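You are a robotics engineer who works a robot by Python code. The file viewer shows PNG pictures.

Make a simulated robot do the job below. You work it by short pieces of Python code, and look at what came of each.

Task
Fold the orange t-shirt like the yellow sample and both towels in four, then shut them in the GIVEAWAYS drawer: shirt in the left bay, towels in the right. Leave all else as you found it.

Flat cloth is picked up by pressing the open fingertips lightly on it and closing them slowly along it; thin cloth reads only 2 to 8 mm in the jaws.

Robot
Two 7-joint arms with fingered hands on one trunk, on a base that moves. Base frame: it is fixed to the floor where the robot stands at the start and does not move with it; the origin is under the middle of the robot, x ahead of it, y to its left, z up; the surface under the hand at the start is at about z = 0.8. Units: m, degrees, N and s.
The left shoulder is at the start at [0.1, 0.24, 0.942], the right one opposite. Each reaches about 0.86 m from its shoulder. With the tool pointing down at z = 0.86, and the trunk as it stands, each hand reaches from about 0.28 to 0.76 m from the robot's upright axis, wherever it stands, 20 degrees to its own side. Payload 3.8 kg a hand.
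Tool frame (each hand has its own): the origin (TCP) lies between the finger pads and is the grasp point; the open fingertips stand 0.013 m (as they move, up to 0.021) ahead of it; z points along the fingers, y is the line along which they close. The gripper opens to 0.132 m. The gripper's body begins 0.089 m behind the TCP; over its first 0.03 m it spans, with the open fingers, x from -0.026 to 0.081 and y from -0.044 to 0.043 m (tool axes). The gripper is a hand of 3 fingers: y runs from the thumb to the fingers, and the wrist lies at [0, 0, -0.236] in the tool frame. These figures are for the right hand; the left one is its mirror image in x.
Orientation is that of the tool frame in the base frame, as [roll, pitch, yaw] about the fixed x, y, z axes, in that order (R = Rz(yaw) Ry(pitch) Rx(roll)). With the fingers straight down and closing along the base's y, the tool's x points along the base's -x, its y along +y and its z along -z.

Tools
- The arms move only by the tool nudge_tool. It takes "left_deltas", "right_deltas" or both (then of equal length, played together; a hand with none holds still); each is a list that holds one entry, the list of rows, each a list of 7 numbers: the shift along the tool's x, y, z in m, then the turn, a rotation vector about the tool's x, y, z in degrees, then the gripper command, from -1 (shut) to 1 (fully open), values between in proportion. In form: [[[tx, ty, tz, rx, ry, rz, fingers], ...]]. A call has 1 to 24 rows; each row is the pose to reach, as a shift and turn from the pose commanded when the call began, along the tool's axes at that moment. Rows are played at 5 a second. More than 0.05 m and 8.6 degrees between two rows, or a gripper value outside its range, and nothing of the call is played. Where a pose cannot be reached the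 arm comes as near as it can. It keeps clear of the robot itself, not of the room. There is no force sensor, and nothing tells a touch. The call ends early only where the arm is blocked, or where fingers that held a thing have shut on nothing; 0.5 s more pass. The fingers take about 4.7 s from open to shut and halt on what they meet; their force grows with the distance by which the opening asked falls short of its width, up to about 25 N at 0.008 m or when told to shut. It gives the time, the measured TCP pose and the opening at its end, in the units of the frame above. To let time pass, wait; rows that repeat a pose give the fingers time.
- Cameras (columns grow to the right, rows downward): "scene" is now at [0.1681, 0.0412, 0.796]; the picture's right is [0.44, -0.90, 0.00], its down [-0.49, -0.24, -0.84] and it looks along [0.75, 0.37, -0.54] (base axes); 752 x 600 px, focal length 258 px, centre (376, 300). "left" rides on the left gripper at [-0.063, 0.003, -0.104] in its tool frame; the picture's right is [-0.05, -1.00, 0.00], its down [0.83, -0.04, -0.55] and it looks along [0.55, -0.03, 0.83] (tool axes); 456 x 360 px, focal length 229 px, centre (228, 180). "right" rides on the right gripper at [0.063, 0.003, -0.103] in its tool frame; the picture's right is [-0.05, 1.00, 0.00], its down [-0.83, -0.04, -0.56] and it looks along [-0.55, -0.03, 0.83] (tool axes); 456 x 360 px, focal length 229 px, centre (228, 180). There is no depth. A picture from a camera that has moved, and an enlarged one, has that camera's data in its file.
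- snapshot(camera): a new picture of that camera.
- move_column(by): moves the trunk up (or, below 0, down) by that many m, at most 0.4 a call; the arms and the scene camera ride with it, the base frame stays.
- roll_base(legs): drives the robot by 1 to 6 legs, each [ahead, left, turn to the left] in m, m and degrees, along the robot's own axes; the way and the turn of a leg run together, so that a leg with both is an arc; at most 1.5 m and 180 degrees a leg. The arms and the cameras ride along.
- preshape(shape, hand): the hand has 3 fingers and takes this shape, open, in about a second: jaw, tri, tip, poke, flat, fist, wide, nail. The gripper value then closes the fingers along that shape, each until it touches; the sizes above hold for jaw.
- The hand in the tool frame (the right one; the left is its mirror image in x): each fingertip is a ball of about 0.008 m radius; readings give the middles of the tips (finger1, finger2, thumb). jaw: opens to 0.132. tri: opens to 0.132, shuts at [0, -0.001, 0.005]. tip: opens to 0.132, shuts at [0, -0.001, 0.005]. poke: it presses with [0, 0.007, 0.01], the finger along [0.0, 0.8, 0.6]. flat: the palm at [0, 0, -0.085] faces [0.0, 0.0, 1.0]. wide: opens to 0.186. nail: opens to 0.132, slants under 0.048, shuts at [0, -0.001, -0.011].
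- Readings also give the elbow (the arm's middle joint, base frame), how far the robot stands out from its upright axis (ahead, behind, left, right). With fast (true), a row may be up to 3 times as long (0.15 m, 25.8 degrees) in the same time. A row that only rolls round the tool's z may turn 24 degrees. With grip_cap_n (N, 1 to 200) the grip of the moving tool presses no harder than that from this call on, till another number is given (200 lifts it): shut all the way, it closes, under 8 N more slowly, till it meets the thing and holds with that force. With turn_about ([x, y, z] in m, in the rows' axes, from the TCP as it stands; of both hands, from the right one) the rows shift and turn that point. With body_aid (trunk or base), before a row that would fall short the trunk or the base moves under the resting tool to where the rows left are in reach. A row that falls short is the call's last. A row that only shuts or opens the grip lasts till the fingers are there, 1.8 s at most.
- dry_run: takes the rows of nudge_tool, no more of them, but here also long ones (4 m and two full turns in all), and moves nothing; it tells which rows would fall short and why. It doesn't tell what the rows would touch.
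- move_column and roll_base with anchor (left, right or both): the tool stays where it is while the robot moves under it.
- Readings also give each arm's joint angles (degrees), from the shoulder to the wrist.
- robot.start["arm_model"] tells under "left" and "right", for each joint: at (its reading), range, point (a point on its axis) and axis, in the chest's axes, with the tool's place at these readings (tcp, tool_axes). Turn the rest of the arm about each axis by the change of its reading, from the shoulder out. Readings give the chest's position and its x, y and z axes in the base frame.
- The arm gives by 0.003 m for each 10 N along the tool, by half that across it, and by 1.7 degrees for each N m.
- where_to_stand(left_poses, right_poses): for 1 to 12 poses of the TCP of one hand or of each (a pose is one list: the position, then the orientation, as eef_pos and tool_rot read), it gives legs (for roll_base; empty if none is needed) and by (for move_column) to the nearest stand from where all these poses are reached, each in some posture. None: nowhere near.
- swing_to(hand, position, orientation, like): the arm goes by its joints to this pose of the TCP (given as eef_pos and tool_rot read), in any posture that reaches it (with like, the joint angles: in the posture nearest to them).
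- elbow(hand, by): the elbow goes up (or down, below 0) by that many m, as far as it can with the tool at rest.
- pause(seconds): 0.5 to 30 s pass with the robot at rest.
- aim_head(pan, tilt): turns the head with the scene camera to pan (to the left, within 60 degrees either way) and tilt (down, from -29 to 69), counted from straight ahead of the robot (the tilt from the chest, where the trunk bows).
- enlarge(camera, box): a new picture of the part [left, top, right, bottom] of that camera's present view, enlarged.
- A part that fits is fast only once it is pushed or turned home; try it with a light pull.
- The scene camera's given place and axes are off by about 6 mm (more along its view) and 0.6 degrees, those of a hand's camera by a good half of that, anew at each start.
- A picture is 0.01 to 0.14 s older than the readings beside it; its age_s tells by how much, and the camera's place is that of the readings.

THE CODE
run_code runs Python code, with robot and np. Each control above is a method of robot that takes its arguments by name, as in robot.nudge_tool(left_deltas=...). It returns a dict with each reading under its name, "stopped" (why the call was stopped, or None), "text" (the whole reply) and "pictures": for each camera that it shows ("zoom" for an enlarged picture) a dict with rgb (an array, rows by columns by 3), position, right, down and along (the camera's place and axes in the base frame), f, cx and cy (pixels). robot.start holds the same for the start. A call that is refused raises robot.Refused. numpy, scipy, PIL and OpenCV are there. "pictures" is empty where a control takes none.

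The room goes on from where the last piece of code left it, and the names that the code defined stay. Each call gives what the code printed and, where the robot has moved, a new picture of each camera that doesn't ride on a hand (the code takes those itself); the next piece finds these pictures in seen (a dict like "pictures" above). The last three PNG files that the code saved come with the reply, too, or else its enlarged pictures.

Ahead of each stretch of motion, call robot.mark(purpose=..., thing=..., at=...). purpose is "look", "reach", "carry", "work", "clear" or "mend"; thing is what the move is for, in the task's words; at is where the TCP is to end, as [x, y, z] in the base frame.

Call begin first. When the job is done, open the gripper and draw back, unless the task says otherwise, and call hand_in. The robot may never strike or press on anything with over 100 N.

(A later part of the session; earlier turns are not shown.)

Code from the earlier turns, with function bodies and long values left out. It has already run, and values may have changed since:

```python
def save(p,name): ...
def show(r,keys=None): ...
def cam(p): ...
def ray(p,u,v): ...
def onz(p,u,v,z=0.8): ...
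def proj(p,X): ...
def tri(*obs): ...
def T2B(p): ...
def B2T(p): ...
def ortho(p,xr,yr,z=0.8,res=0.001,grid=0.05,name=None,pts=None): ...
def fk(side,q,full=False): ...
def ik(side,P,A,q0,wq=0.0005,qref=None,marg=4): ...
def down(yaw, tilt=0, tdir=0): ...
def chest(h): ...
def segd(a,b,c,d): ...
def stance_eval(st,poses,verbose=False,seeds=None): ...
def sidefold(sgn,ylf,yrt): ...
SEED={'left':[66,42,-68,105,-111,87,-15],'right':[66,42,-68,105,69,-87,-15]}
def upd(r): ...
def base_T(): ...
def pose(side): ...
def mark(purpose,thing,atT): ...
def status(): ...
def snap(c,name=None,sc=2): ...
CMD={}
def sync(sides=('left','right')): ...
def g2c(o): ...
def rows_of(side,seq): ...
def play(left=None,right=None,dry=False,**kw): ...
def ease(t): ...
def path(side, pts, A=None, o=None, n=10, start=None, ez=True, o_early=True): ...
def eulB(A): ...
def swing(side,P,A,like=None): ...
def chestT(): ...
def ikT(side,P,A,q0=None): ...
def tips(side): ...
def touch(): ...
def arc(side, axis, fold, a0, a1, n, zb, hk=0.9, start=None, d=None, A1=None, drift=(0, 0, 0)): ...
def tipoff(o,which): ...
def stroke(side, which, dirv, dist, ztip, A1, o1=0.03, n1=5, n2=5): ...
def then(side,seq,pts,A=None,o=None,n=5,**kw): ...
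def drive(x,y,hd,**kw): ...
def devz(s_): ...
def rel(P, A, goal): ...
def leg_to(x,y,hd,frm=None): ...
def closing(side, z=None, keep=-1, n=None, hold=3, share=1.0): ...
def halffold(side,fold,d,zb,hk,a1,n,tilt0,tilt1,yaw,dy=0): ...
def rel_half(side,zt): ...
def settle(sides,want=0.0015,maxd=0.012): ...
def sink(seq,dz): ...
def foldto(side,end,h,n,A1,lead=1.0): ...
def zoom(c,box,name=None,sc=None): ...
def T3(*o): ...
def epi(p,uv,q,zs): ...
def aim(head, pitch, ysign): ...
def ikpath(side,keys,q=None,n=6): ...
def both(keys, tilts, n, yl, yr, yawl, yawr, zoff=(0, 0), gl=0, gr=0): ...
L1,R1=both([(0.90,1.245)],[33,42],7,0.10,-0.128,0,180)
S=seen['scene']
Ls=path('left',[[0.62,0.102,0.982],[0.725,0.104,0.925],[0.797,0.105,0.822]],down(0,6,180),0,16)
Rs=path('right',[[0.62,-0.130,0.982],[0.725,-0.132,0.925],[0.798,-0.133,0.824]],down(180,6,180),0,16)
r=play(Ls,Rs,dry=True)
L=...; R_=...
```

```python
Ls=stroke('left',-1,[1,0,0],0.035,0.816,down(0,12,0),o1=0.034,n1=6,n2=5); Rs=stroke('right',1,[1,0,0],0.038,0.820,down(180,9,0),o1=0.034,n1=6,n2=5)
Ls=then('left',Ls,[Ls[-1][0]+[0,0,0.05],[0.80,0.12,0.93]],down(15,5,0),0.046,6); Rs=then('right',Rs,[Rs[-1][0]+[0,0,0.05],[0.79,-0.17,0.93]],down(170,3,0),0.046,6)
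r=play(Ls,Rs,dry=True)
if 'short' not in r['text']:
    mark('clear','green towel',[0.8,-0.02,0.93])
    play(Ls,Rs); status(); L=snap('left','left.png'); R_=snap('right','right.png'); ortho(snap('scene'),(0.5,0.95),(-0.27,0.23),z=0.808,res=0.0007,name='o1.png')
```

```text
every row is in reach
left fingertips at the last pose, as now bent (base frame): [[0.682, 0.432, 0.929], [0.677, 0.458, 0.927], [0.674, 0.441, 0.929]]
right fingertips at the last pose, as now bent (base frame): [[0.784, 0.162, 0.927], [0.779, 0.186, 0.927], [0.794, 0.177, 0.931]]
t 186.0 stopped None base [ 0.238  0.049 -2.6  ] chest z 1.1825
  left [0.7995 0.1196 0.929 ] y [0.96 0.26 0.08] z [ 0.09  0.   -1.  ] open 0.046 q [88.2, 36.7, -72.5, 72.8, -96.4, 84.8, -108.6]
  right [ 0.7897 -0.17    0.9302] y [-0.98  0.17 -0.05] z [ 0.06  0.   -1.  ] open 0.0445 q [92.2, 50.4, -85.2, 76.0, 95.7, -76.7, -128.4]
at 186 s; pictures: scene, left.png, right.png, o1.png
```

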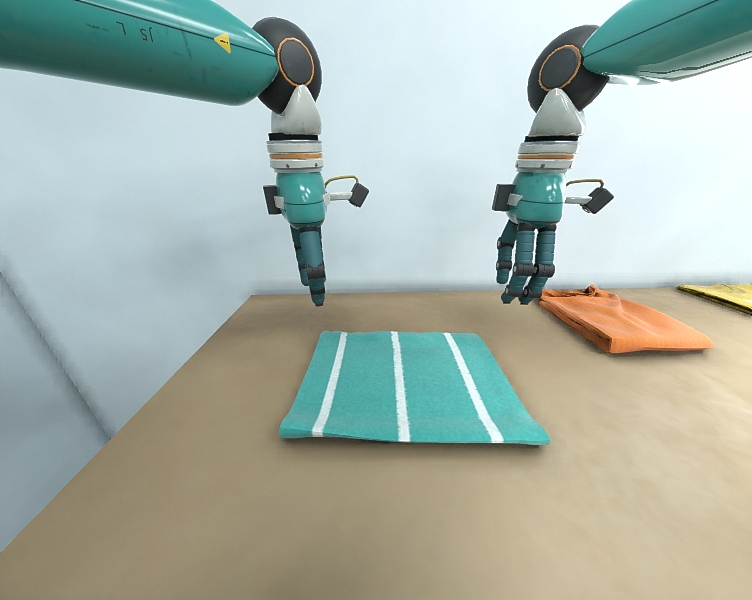

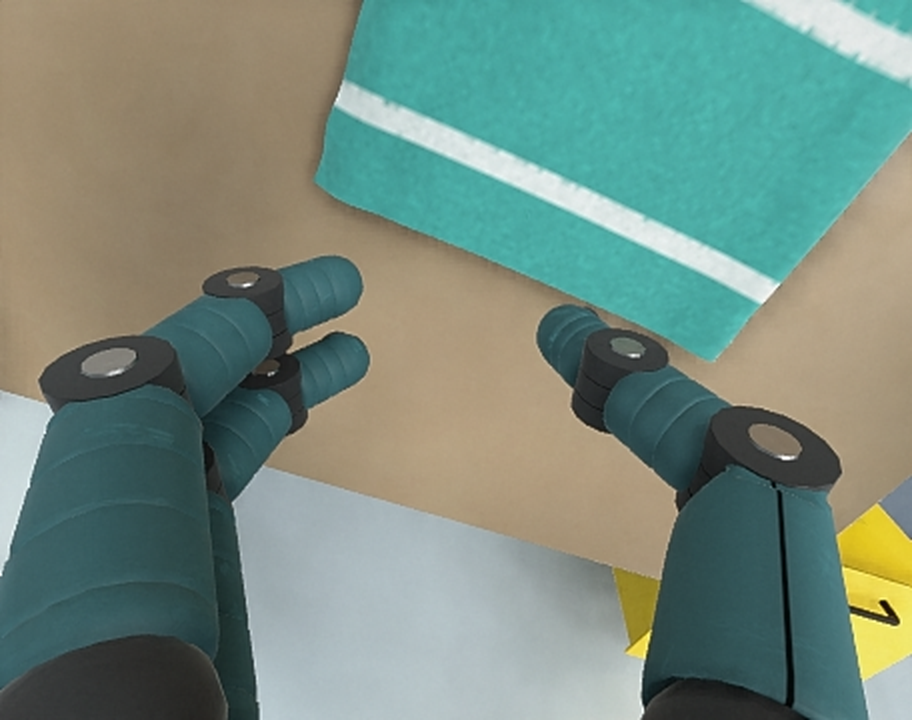

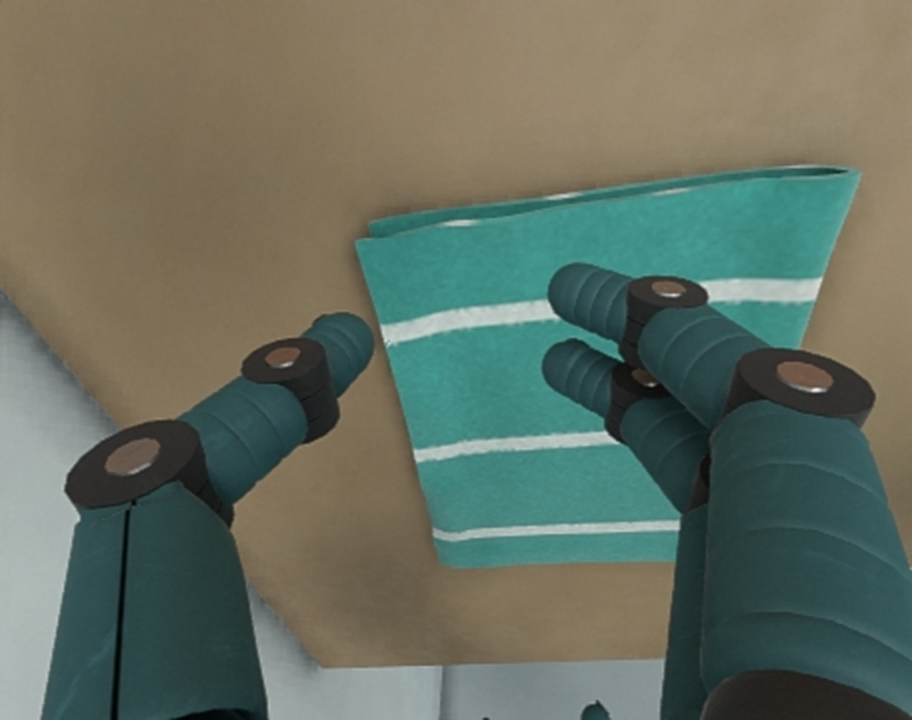

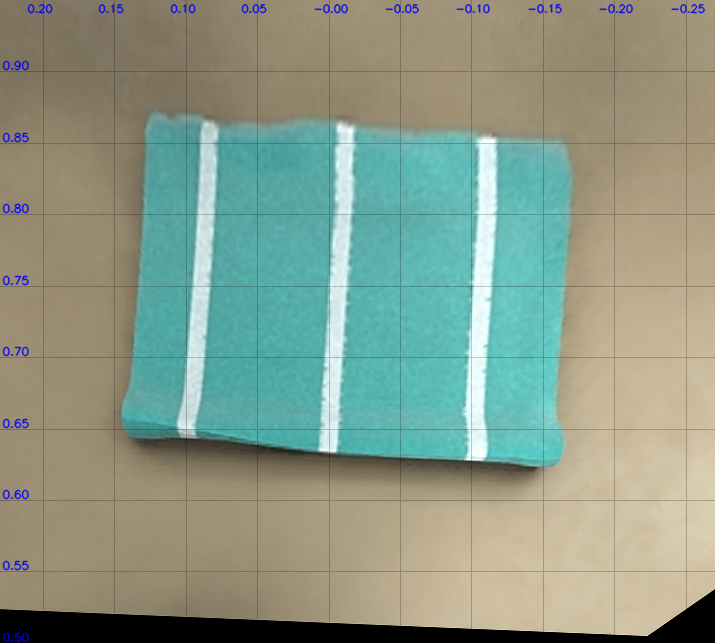

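```python
ps=[{'left':([0.833,0.110,0.81],down(87)),'right':([0.675,0.120,0.81],down(87))},{'left':([0.826,0.0,0.91],down(87)),'right':([0.668,0.01,0.91],down(87))},{'left':([0.82,-0.10,0.83],down(87,10,60)),'right':([0.662,-0.09,0.83],down(87,10,87))},{'left':([0.817,-0.17,0.83],down(87,10,-20)),'right':([0.66,-0.16,0.83],down(87,0,87))}]
for st in [(0.23,-0.03,-15,1.18),(0.225,-0.02,-22,1.18),(0.23,-0.06,-15,1.18),(0.225,-0.04,-20,1.18)]:
    print(st,stance_eval(st,ps,True,SEED))
```

```text
left [0.83 0.11 0.81] [  66.   51.  -62.   70. -103.   81.  -47.] 0.0 0.0 elbow [0.61 0.3  1.1 ]
right [0.68 0.12 0.81] [ 97. -19. -90.  34.  95. -71. -31.] 0.01 3.2 elbow [ 0.48 -0.12  1.13]
left [0.83 0.   0.91] [  79.   42.  -61.   69. -100.   92.  -37.] 0.0 0.0 elbow [0.64 0.23 1.14]
right [0.67 0.01 0.91] [104.   7. -87.  67.  98. -78. -22.] 0.0 0.0 elbow [ 0.52 -0.24  1.21]
left [ 0.82 -0.1   0.83] [  83.   18.  -70.   44. -110.   86.  -35.] 0.0 0.0 elbow [0.62 0.1  1.11]
right [ 0.66 -0.09  0.83] [ 90.  26. -90.  84.  92. -63. -27.] 0.0 0.0 elbow [ 0.5  -0.37  1.16]
left [ 0.82 -0.17  0.83] [  82.   16.  -67.   47. -112.   76.  -30.] 0.0 0.0 elbow [0.61 0.09 1.11]
right [ 0.66 -0.16  0.83] [ 93.  30. -94.  86.  90. -68. -27.] 0.0 0.0 elbow [ 0.5  -0.38  1.18]
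(0.23, -0.03, -15, 1.18) (np.float64(0.023), [np.float64(0.12), np.float64(0.12), np.float64(0.11), np.float64(0.1)])
left [0.83 0.11 0.81] [  61.   60.  -60.   77. -101.   79.  -42.] 0.0 0.0 elbow [0.63 0.32 1.11]
right [0.68 0.12 0.81] [ 98. -19. -90.  40.  93. -67. -31.] 0.022 6.8 elbow [ 0.46 -0.14  1.13]
left [0.83 0.   0.91] [ 75.  51. -60.  76. -99.  91. -32.] 0.0 0.0 elbow [0.65 0.25 1.14]
right [0.67 0.01 0.91] [106.  -1. -86.  58.  99. -79. -30.] 0.0 0.0 elbow [ 0.48 -0.22  1.2 ]
left [ 0.82 -0.1   0.83] [  80.   28.  -69.   54. -110.   87.  -28.] 0.0 0.0 elbow [0.64 0.12 1.11]
right [ 0.66 -0.09  0.83] [ 91.  18. -89.  75.  94. -65. -35.] 0.0 0.0 elbow [ 0.47 -0.34  1.15]
left [ 0.82 -0.17  0.83] [  78.   25.  -66.   57. -113.   77.  -24.] 0.0 0.0 elbow [0.64 0.11 1.1 ]
right [ 0.66 -0.16  0.83] [ 94.  22. -93.  77.  92. -70. -35.] 0.0 0.0 elbow [ 0.46 -0.36  1.17]
(0.225, -0.02, -22, 1.18) (np.float64(0.049), [np.float64(0.15), np.float64(0.12), np.float64(0.12), np.float64(0.11)])
left [0.83 0.11 0.81] [  64.   54.  -61.   71. -102.   80.  -49.] 0.0 0.0 elbow [0.6  0.29 1.1 ]
right [0.68 0.12 0.81] [ 98. -19. -90.  37.  94. -67. -27.] 0.02 6.4 elbow [ 0.48 -0.15  1.13]
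left [0.83 0.   0.91] [  77.   46.  -60.   72. -100.   92.  -38.] 0.0 0.0 elbow [0.63 0.23 1.14]
right [0.67 0.01 0.91] [105.   1. -86.  61.  99. -78. -23.] 0.0 0.0 elbow [ 0.51 -0.24  1.2 ]
left [ 0.82 -0.1   0.83] [  81.   24.  -70.   53. -111.   87.  -33.] 0.0 0.0 elbow [0.63 0.1  1.11]
right [ 0.66 -0.09  0.83] [ 91.  21. -90.  81.  92. -63. -25.] 0.0 0.0 elbow [ 0.51 -0.37  1.16]
left [ 0.82 -0.17  0.83] [  79.   22.  -67.   56. -113.   77.  -28.] 0.0 0.0 elbow [0.62 0.1  1.1 ]
right [ 0.66 -0.16  0.83] [ 94.  26. -94.  84.  91. -68. -25.] 0.0 0.0 elbow [ 0.5  -0.39  1.18]
(0.23, -0.06, -15, 1.18) (np.float64(0.046), [np.float64(0.14), np.float64(0.11), np.float64(0.11), np.float64(0.1)])
left [0.83 0.11 0.81] [  62.   59.  -60.   76. -101.   79.  -45.] 0.0 0.0 elbow [0.62 0.31 1.11]
right [0.68 0.12 0.81] [ 98. -19. -90.  40.  93. -66. -29.] 0.025 7.6 elbow [ 0.46 -0.15  1.13]
left [0.83 0.   0.91] [ 75.  51. -60.  76. -99.  91. -35.] 0.0 0.0 elbow [0.65 0.24 1.14]
right [0.67 0.01 0.91] [106.  -2. -86.  57.  99. -79. -28.] 0.0 0.0 elbow [ 0.49 -0.22  1.2 ]
left [ 0.82 -0.1   0.83] [  79.   28.  -69.   56. -110.   87.  -30.] 0.0 0.0 elbow [0.64 0.11 1.11]
right [ 0.66 -0.09  0.83] [ 92.  17. -89.  76.  94. -64. -32.] 0.0 0.0 elbow [ 0.48 -0.35  1.15]
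left [ 0.82 -0.17  0.83] [  78.   26.  -66.   58. -113.   77.  -25.] 0.0 0.0 elbow [0.63 0.1  1.1 ]
right [ 0.66 -0.16  0.83] [ 94.  22. -93.  78.  92. -69. -32.] 0.0 0.0 elbow [ 0.48 -0.37  1.17]
(0.225, -0.04, -20, 1.18) (np.float64(0.055), [np.float64(0.16), np.float64(0.12), np.float64(0.12), np.float64(0.11)])
at 186 s; pictures: none, as the robot has not moved
```

```python
print(stance_eval((0.24,0.0,-13,1.18),ps,True,SEED))
mark('reach','green towel, left edge',[0.75,0.115,0.84])
drive(0.24,0.0,-13); status()
Ls=path('left',[[0.83,0.09,0.895],[0.833,0.110,0.835]],down(87),0.042,16); Rs=path('right',[[0.69,-0.05,0.915],[0.678,0.09,0.885],[0.677,0.118,0.838]],down(87),0.042,16)
r=play(Ls,Rs,dry=True)
```

```text
left [0.83 0.11 0.81] [  69.   45.  -63.   68. -104.   82.  -44.] 0.0 0.0 elbow [0.62 0.31 1.1 ]
right [0.68 0.12 0.81] [ 86. -15. -70.  41.  69. -83. -29.] 0.0 0.0 elbow [ 0.5  -0.11  1.09]
left [0.83 0.   0.91] [  82.   35.  -62.   65. -101.   92.  -36.] 0.0 0.0 elbow [0.64 0.23 1.14]
right [0.67 0.01 0.91] [ 85.  11. -64.  78.  74. -97. -19.] 0.0 0.0 elbow [ 0.53 -0.25  1.12]
left [ 0.82 -0.1   0.83] [  87.    7.  -70.   31. -110.   84.  -39.] 0.0 0.0 elbow [0.6  0.08 1.12]
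right [ 0.66 -0.09  0.83] [ 69.  29. -63.  91.  71. -84. -29.] 0.0 0.0 elbow [ 0.48 -0.37  1.06]
left [ 0.82 -0.17  0.83] [  86.    6.  -68.   34. -111.   74.  -34.] 0.0 0.0 elbow [0.6  0.08 1.11]
right [ 0.66 -0.16  0.83] [ 70.  34. -65.  93.  70. -90. -30.] 0.0 0.0 elbow [ 0.47 -0.39  1.08]
(np.float64(0.0), [np.float64(0.1), np.float64(0.12), np.float64(0.1), np.float64(0.1)])
t 187.5 stopped None base [ 2.36e-01  3.00e-03 -1.32e+01] chest z 1.1825
  left [ 0.8052 -0.0349  0.9303] y [0.99 0.07 0.08] z [ 0.08 -0.01 -1.  ] open 0.046 q [88.3, 36.6, -72.5, 72.5, -96.4, 84.9, -108.8]
  right [ 0.7411 -0.3174  0.9303] y [-0.94  0.35 -0.05] z [ 0.05 -0.01 -1.  ] open 0.0445 q [92.2, 50.3, -85.2, 75.8, 95.8, -76.8, -128.6]
every row is in reach
left fingertips at the last pose, as now bent (base frame): [[0.71, 0.481, 0.83], [0.688, 0.473, 0.83], [0.723, 0.418, 0.831]]
right fingertips at the last pose, as now bent (base frame): [[0.543, 0.415, 0.832], [0.566, 0.424, 0.832], [0.578, 0.361, 0.834]]
at 187 s; pictures: scene
```

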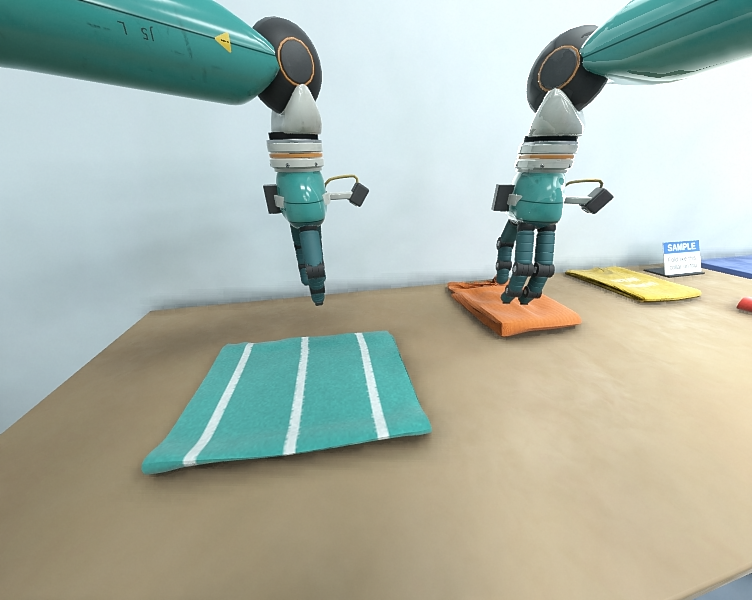

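```python
S=seen['scene']
for uv in [(143,470),(221,346),(387,331),(431,430)]: print('S',np.round(B2T(onz(S,*uv,0.807)),4))
play(Ls,Rs); touch(); L=snap('left','left.png'); R_=snap('right','right.png')
```

```text
S [0.6502 0.146  0.807 ]
S [0.8675 0.1346 0.807 ]
S [ 0.8493 -0.1632  0.807 ]
S [ 0.6273 -0.1559  0.807 ]
left cmd [0.833 0.11  0.835] dev mm [ 0.1  0.1 -0.1] rot [-0.1 -0.2  0.1] open 0.0417 tips [[-0.012, 0.0288, 0.0043], [0.0118, 0.0295, 0.0051], [-0.0003, -0.0303, 0.004]]
right cmd [0.677 0.118 0.838] dev mm [-0.1  0.1 -1. ] rot [ 0.1  0.2 -0. ] open 0.0417 tips [[0.0119, 0.0288, 0.0046], [-0.0124, 0.0294, 0.0065], [0.0003, -0.0305, 0.0037]]
at 191 s; pictures: scene, left.png, right.png
```

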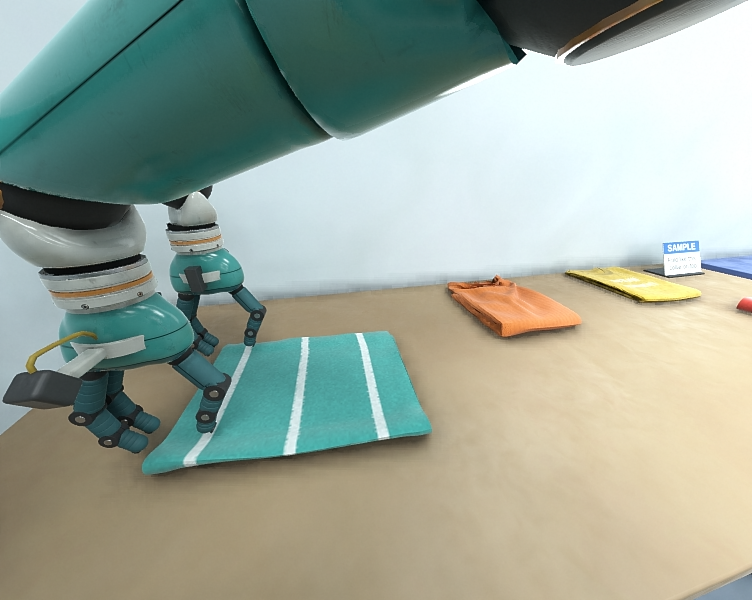

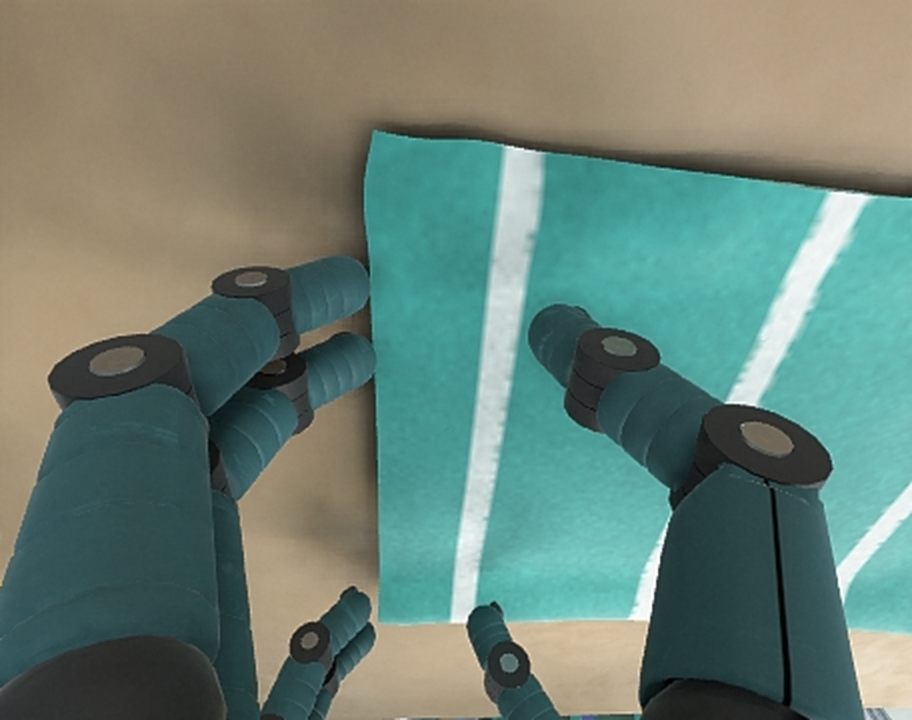

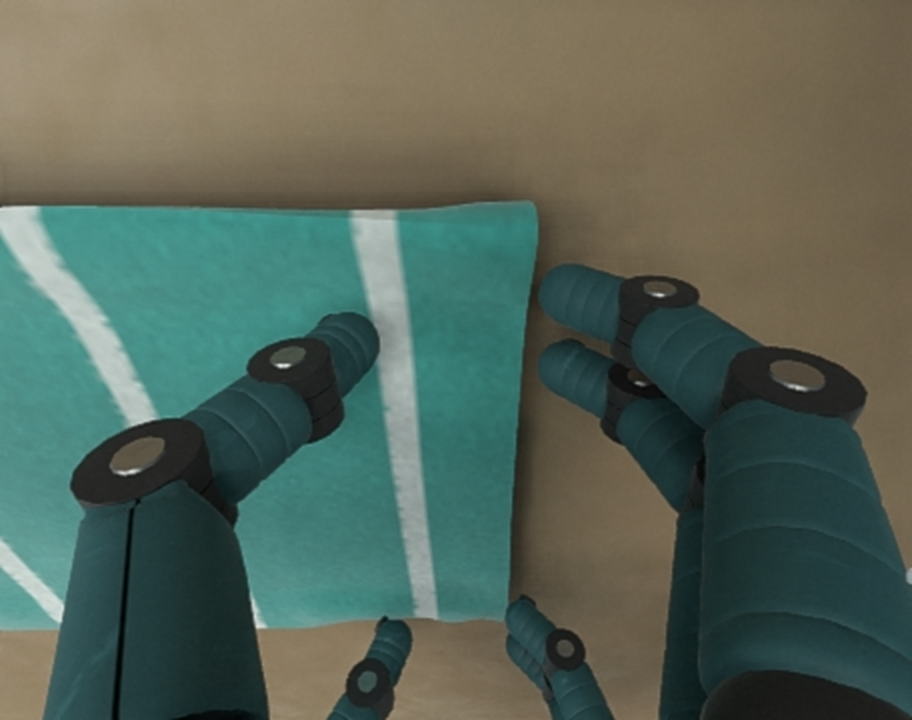

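```python
eL=[B2T(onz(L,uv[0]/2,uv[1]/2,0.804)) for uv in [(373,130),(366,230),(372,300)]]; eR=[B2T(onz(R_,uv[0]/2,uv[1]/2,0.808)) for uv in [(537,206),(533,280),(525,360)]]
print(np.round(eL,4),np.round(eR,4))
yl=eL[1][1]+0.012-0.0295; yr=eR[1][1]+0.013-0.0295; print(yl,yr)
play(path('left',[[0.84,yl,0.808]],down(87,2,-93),n=4),path('right',[[0.680,yr,0.8115]],down(87,2,-93),n=4)); touch()
zc=settle(('left','right'),want=0.002); print(zc)
play(sink(closing('left',zc['left']),0.001),sink(closing('right',zc['right']),0.001)); touch()
L=snap('left','left.png'); R_=snap('right','right.png')
```

```text
[[0.8796 0.1324 0.804 ]
 [0.8528 0.1372 0.804 ]
 [0.8298 0.1378 0.804 ]] [[0.6522 0.1435 0.808 ]
 [0.6747 0.142  0.808 ]
 [0.7043 0.1388 0.808 ]]
0.1197423070897945 0.12553625975625587
left cmd [0.84   0.1197 0.808 ] dev mm [-0.4 -1.6  2.4] rot [-0.5  0.1  0. ] open 0.0421 tips [[-0.012, 0.0288, 0.0043], [0.0118, 0.0295, 0.0051], [-0.0003, -0.0303, 0.004]]
right cmd [0.68   0.1255 0.8115] dev mm [-0.6 -1.4  3. ] rot [-0.3 -0.2 -0.2] open 0.0425 tips [[0.0119, 0.0288, 0.0046], [-0.0124, 0.0294, 0.0065], [-0.0006, -0.0312, 0.0036]]
{'left': np.float64(0.8084), 'right': np.float64(0.8125)}
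left cmd [0.839  0.1008 0.8067] dev mm [-0.2  1.   2.6] rot [-0.  -0.1 -0. ] open 0.0137 tips [[-0.0119, 0.0118, 0.0039], [0.0117, 0.0128, 0.0042], [0.0004, -0.0096, 0.0012]]
right cmd [0.679  0.1066 0.8108] dev mm [0.9 0.3 3.3] rot [-0.  -0.4 -0. ] open 0.0078 tips [[0.0121, 0.0073, 0.0037], [-0.012, 0.0105, 0.0054], [0.0002, -0.0106, 0.0023]]
at 195 s; pictures: scene, left.png, right.png
```

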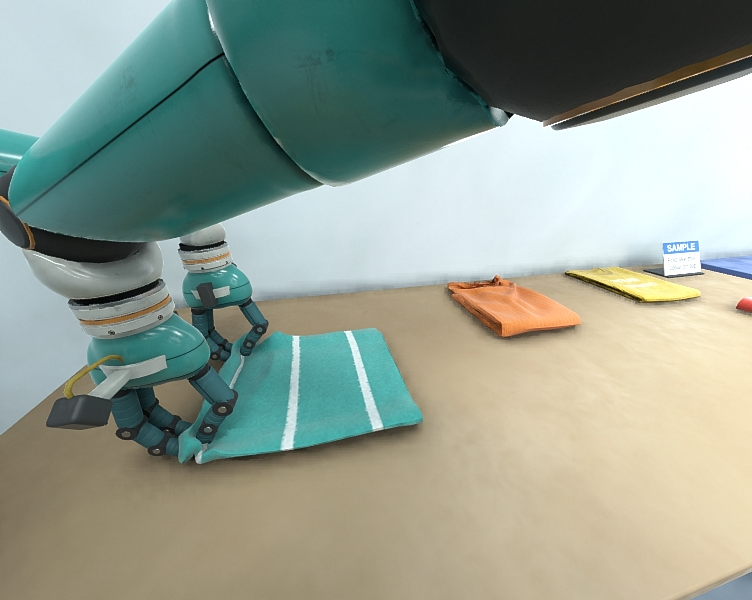

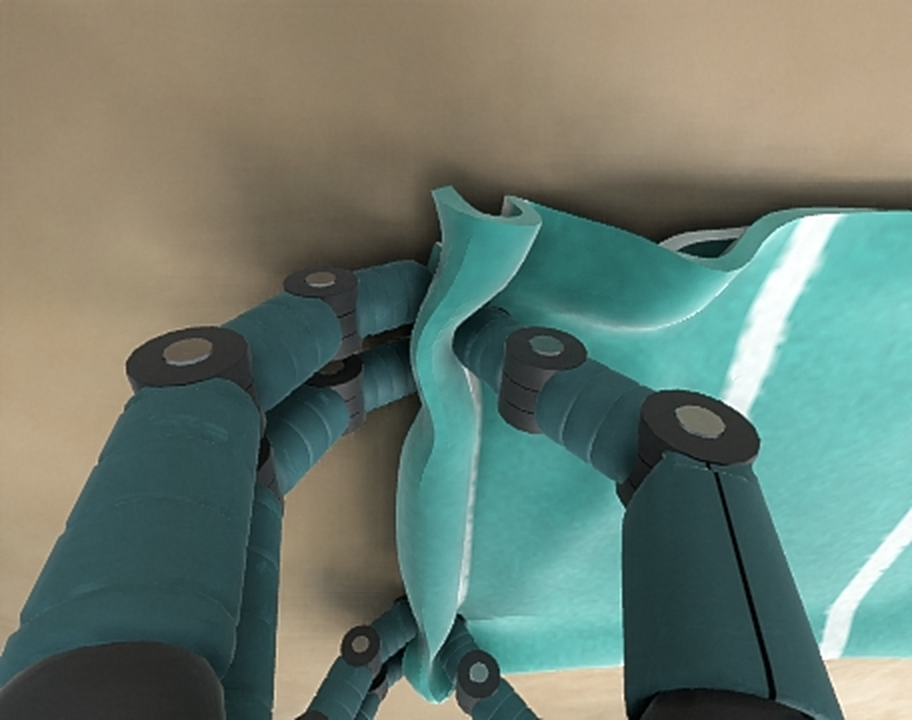

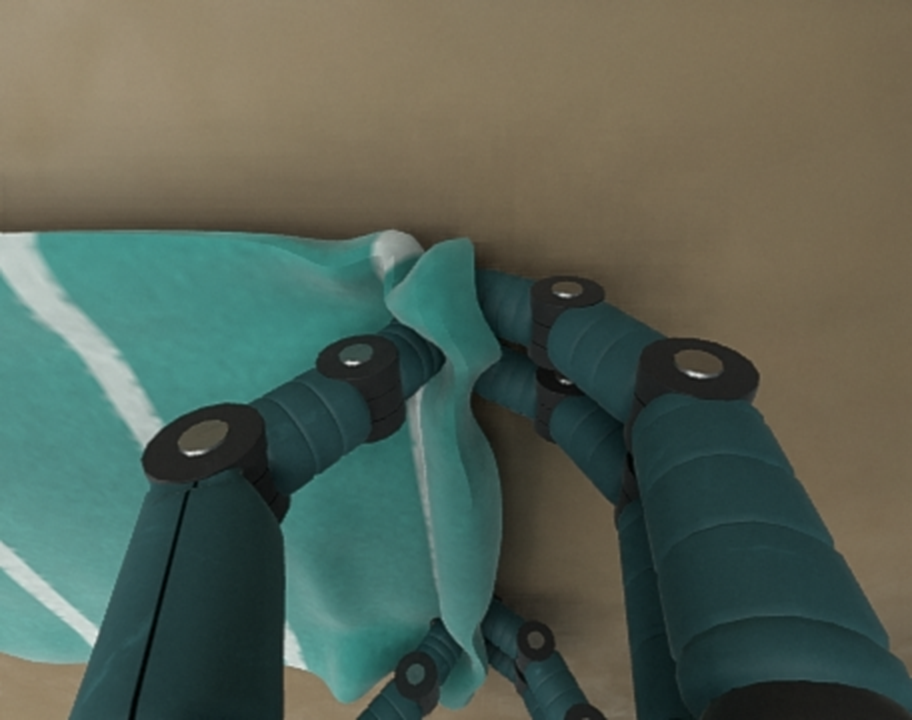

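```python
S=seen['scene']
pts=[B2T(onz(S,*uv,0.808)) for uv in [(377,328),(423,421),(296,336),(287,449)]]; print(np.round(pts,4))
```

```text
[[ 0.8641 -0.1469  0.808 ]
 [ 0.6404 -0.1515  0.808 ]
 [ 0.8704  0.0075  0.808 ]
 [ 0.6402  0.0063  0.808 ]]
at 195 s; pictures: none, as the robot has not moved
```

```python
Ls=foldto('left',[0.836,-0.082,0.827],0.085,16,down(89,8,50)); Rs=foldto('right',[0.675,-0.093,0.830],0.09,16,down(89,12,89))
r=play(Ls,Rs,dry=True)
if 'short' not in r['text']:
    mark('work','green towel: second fold',[0.755,-0.088,0.828])
    play(Ls,Rs); touch(); L=snap('left','left.png'); R_=snap('right','right.png')
```

```text
every row is in reach
left fingertips at the last pose, as now bent (base frame): [[0.8, 0.291, 0.826], [0.778, 0.283, 0.824], [0.798, 0.267, 0.825]]
right fingertips at the last pose, as now bent (base frame): [[0.638, 0.2, 0.827], [0.659, 0.212, 0.827], [0.656, 0.188, 0.825]]
left cmd [ 0.836 -0.082  0.827] dev mm [-0.4  0.3  1.6] rot [-0.2 -0.3 -0.1] open 0.0129 tips [[-0.0119, 0.0118, 0.0039], [0.0118, 0.0119, 0.0048], [0.0004, -0.0096, 0.0012]]
right cmd [ 0.675 -0.093  0.83 ] dev mm [0.3 0.6 0.7] rot [-0.1  0.  -0. ] open 0.0078 tips [[0.0121, 0.0073, 0.0037], [-0.012, 0.0105, 0.0054], [0.0002, -0.0106, 0.0023]]
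at 199 s; pictures: scene, left.png, right.png
```

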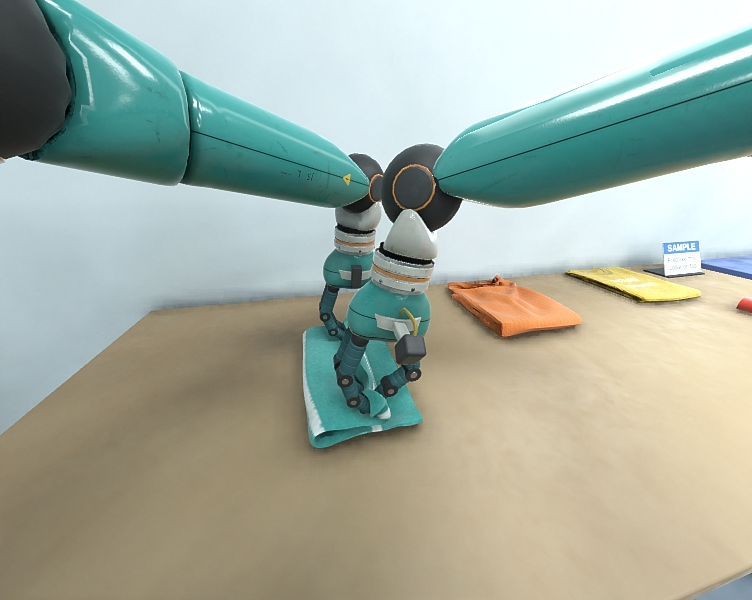

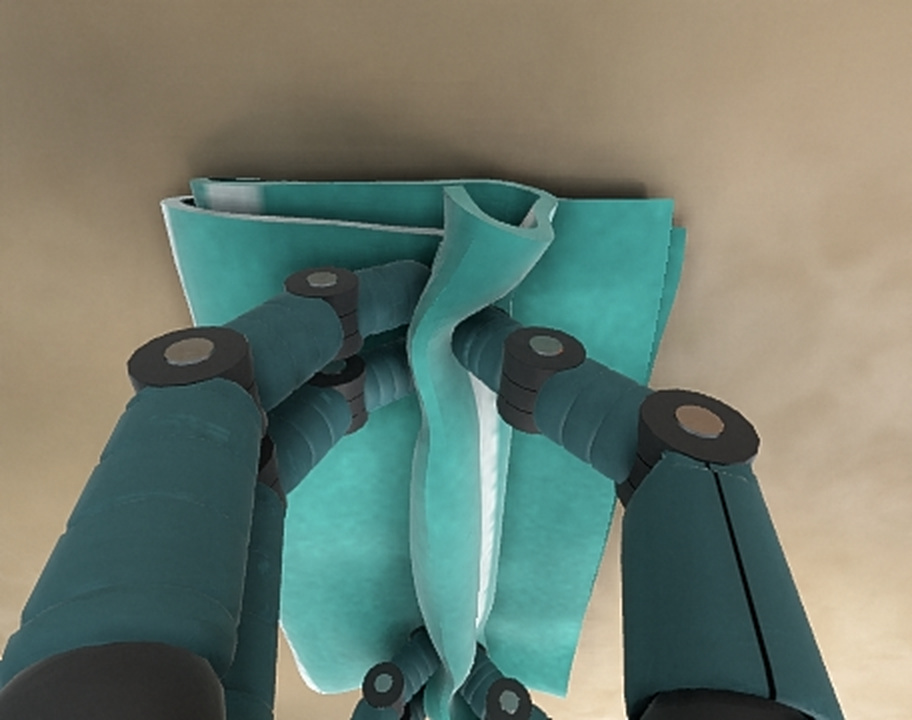

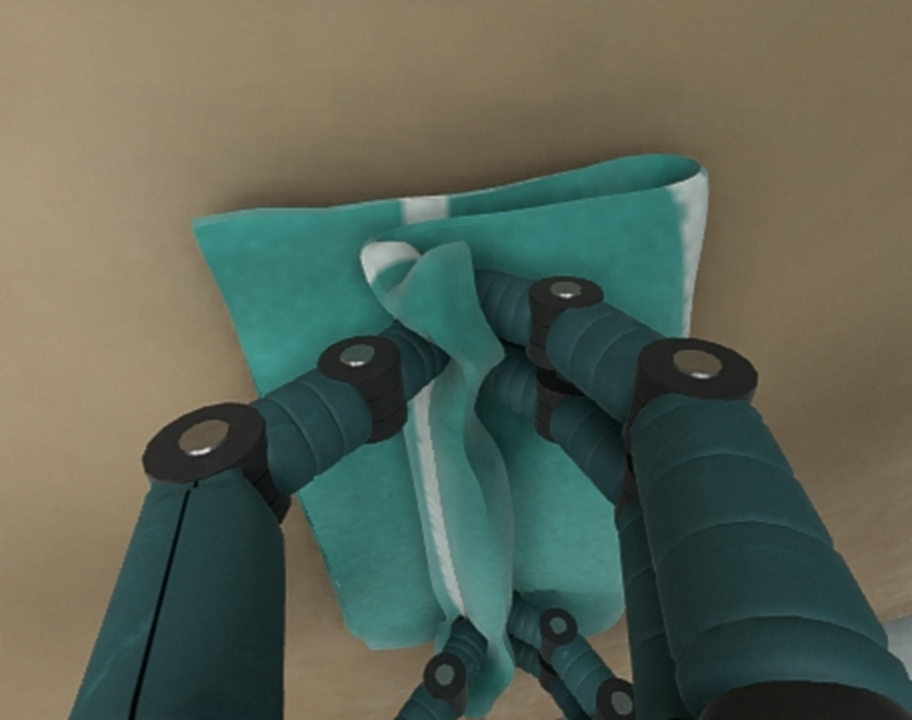

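```python
Ls=stroke('left',1,[0,-1,0],0.05,0.826,down(89,12,-25),o1=0.04,n1=6,n2=6); Rs=stroke('right',1,[0,-1,0],0.05,0.829,down(89,5,-10),o1=0.04,n1=6,n2=6)
Ls=then('left',Ls,[Ls[-1][0]+[0,0,0.05],[0.79,-0.04,0.94]],down(95,10,0),0.046,7); Rs=then('right',Rs,[Rs[-1][0]+[0,0,0.05],[0.62,-0.21,0.94]],down(100,10,0),0.046,7)
r=play(Ls,Rs,dry=True)
if 'short' not in r['text']:
    mark('clear','green towel',[0.7,-0.12,0.94])
    play(Ls,Rs); status(); L=snap('left','left.png'); S=snap('scene'); ortho(S,(0.55,0.95),(-0.3,0.1),z=0.812,res=0.0007,name='o1.png'); zoom('scene',[290,310,480,460],'z2.png')
```

```text
every row is in reach
left fingertips at the last pose, as now bent (base frame): [[0.739, 0.311, 0.938], [0.719, 0.299, 0.934], [0.739, 0.286, 0.939]]
right fingertips at the last pose, as now bent (base frame): [[0.638, 0.068, 0.933], [0.656, 0.084, 0.937], [0.658, 0.06, 0.938]]
t 202.9 stopped None base [ 2.36e-01  3.00e-03 -1.32e+01] chest z 1.182
  left [ 0.7894 -0.0396  0.9404] y [-0.08  1.   -0.02] z [ 0.17 -0.   -0.98] open 0.0445 q [88.3, 38.6, -71.8, 82.4, -101.8, 85.6, -10.1]
  right [ 0.6198 -0.2096  0.94  ] y [-0.17  0.99 -0.03] z [ 0.18 -0.   -0.98] open 0.0452 q [97.8, 57.7, -89.4, 118.4, 83.9, -70.1, -30.1]
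at 203 s; pictures: scene, left.png, o1.png, z2.png
```

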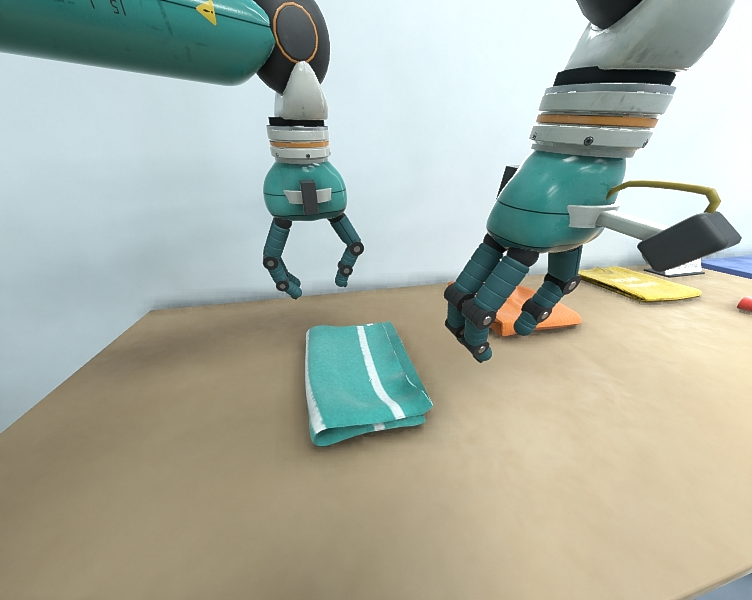

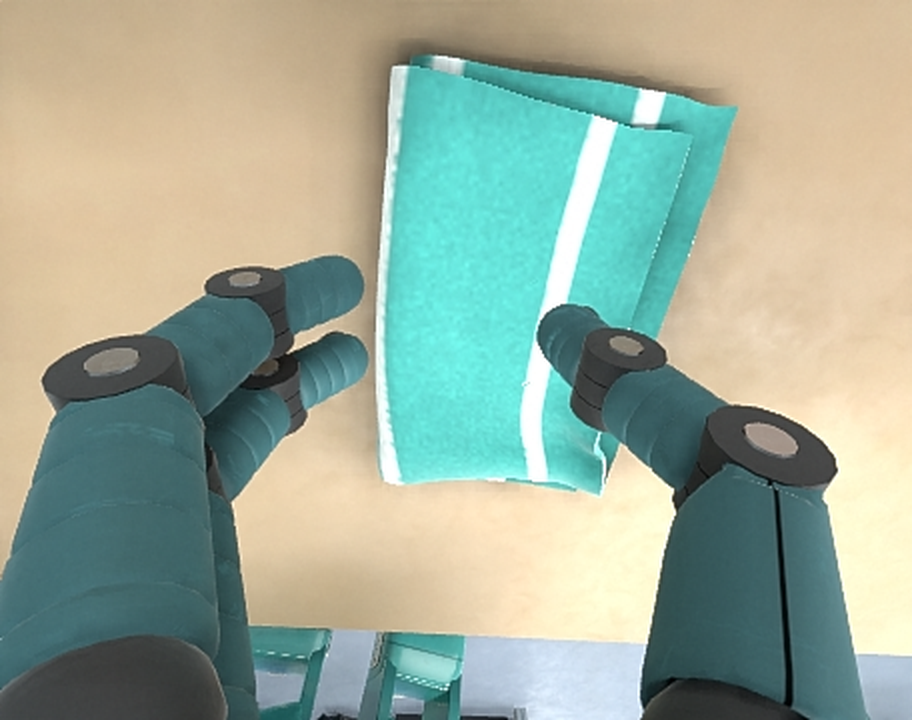

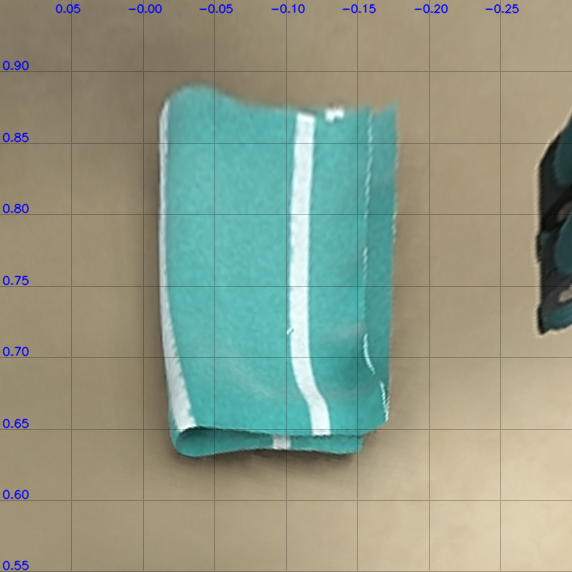

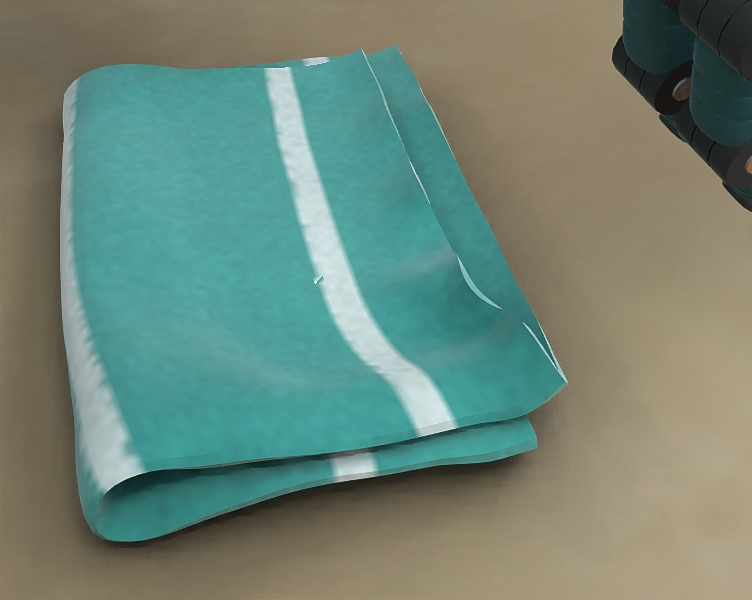

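```python
mark('reach','green towel, near edge',[0.652,-0.085,0.812])
Rs=path('right',[[0.635,-0.13,0.905],[0.650,-0.087,0.852]],down(180,10,0),0.048,15); Ls=path('left',[[0.70,0.10,0.95],[0.60,0.2,0.93]],down(110,25,0),0.05,15)
r=play(Ls,Rs,dry=True)
if 'short' not in r['text']:
    play(Ls,Rs); touch(); R_=snap('right','right.png')
```

```text
left hand would fall short: row 12, 13, 14, 15 (row 12: joint 4, 6 at its end (1 is at the shoulder); short by 0.007 m and 1.0 degrees; the last pose is in reach with the trunk moved by -0.25 m; with body_aid the robot looks for a place from which the rows are in reach)
left fingertips at the last pose, as now bent (base frame): [[0.45, 0.464, 0.925], [0.435, 0.448, 0.915], [0.485, 0.41, 0.93]]
right fingertips at the last pose, as now bent (base frame): [[0.605, 0.17, 0.841], [0.595, 0.191, 0.841], [0.656, 0.206, 0.853]]
at 203 s; pictures: scene
```

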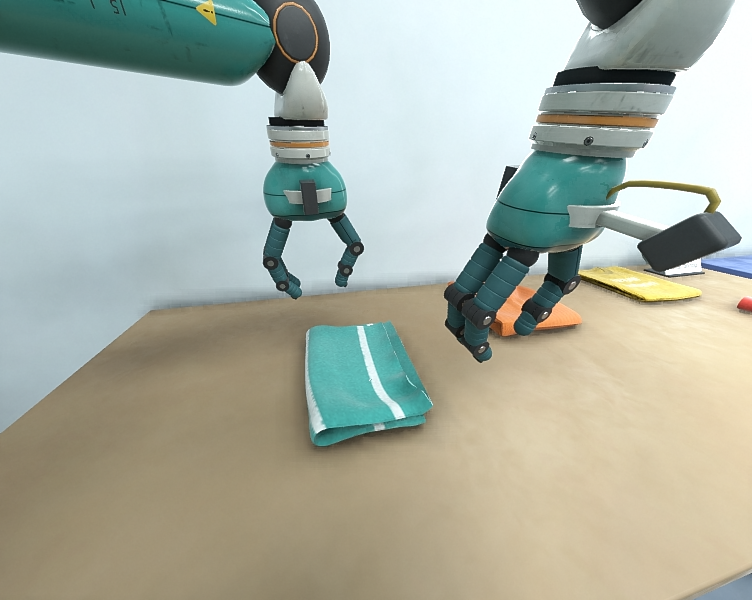

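```python
Ls=path('left',[[0.74,0.16,0.93]],down(10,25,-10),0.05,15)
r=play(Ls,Rs,dry=True)
if 'short' not in r['text']:
    play(Ls,Rs); touch(); R_=snap('right','right.png')
```

```text
every row is in reach
left fingertips at the last pose, as now bent (base frame): [[0.637, 0.462, 0.939], [0.624, 0.482, 0.935], [0.584, 0.438, 0.913]]
right fingertips at the last pose, as now bent (base frame): [[0.605, 0.17, 0.841], [0.595, 0.191, 0.841], [0.656, 0.206, 0.853]]
left cmd [0.74 0.16 0.93] dev mm [-0.6 -0.3 -0.7] rot [-0.1 -0.   0. ] open 0.0484 tips [[-0.0123, 0.0329, 0.0045], [0.012, 0.0328, 0.0049], [-0.0002, -0.0341, 0.0056]]
right cmd [ 0.65  -0.087  0.852] dev mm [ 0.4 -0.1 -0.7] rot [0.1 0.  0. ] open 0.0472 tips [[0.0124, 0.0324, 0.0047], [-0.011, 0.0313, 0.0048], [-0.0005, -0.0332, 0.004]]
at 206 s; pictures: scene, right.png
```

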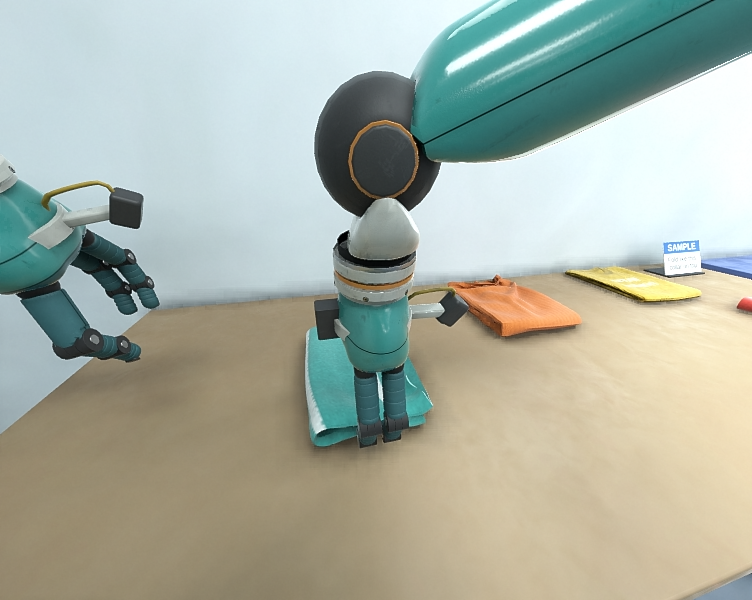

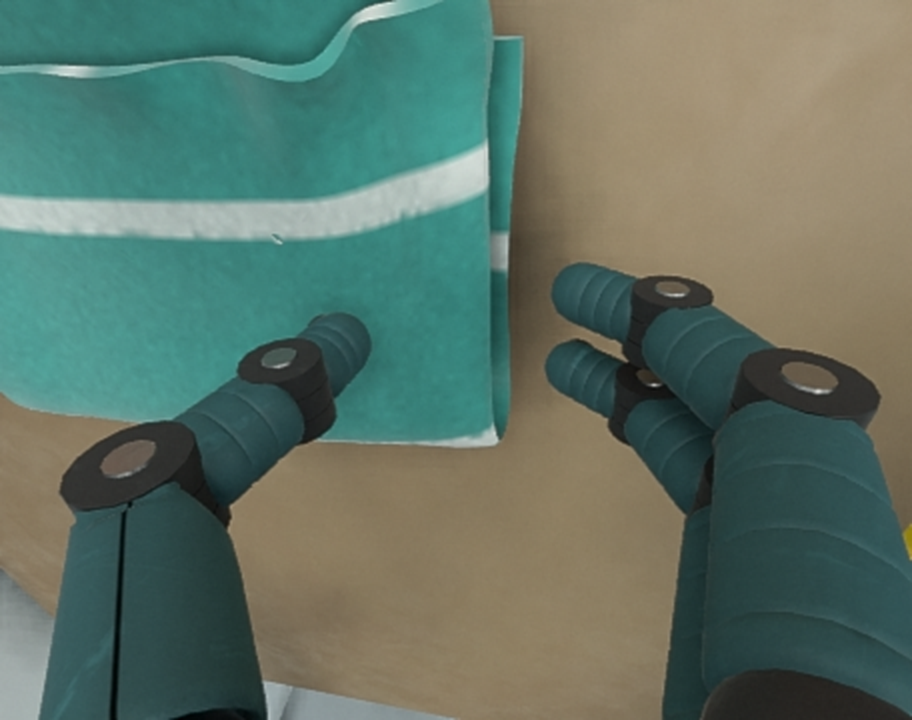

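```python
e=B2T(onz(R_,509/2,290/2,0.806)); e2=B2T(onz(R_,490/2,290/2,0.816)); print(e,e2)
xg=e[0]-0.011+0.031
play(right=path('right',[[xg,-0.087,0.8155]],n=5)); touch()
zc=settle(('right',),want=0.002); print(zc)
R0=snap('right','z1.png')
play(right=sink(closing('right',zc['right']),0.001)); touch(); R_=snap('right','right.png')
```

```text
[ 0.6406471  -0.08147401  0.806     ] [ 0.64608405 -0.08604129  0.816     ]
left cmd [0.74 0.16 0.93] dev mm [-0.5  0.6 -0.2] rot [-0.2 -0.1  0.1] open 0.0484 tips [[-0.0123, 0.0329, 0.0045], [0.012, 0.0328, 0.0049], [-0.0002, -0.0341, 0.0056]]
right cmd [ 0.6606 -0.087   0.8155] dev mm [ 0.1 -0.3  1.8] rot [-0.  -0.1  0. ] open 0.0472 tips [[0.0124, 0.0324, 0.0047], [-0.011, 0.0313, 0.0048], [0.0006, -0.0321, 0.0042]]
{'right': np.float64(0.8153)}
left cmd [0.74 0.16 0.93] dev mm [-1.   0.4 -0.4] rot [-0.2 -0.1  0.1] open 0.0484 tips [[-0.0123, 0.0329, 0.0045], [0.012, 0.0328, 0.0049], [-0.0002, -0.0341, 0.0056]]
right cmd [ 0.6823 -0.087   0.8105] dev mm [-0.   0.7  4.2] rot [ 0.2 -0.2 -0.1] open 0.0183 tips [[0.0117, 0.0114, 0.0029], [-0.0113, 0.0117, 0.0033], [0.0003, -0.0111, 0.0008]]
at 211 s; pictures: scene, z1.png, right.png
```

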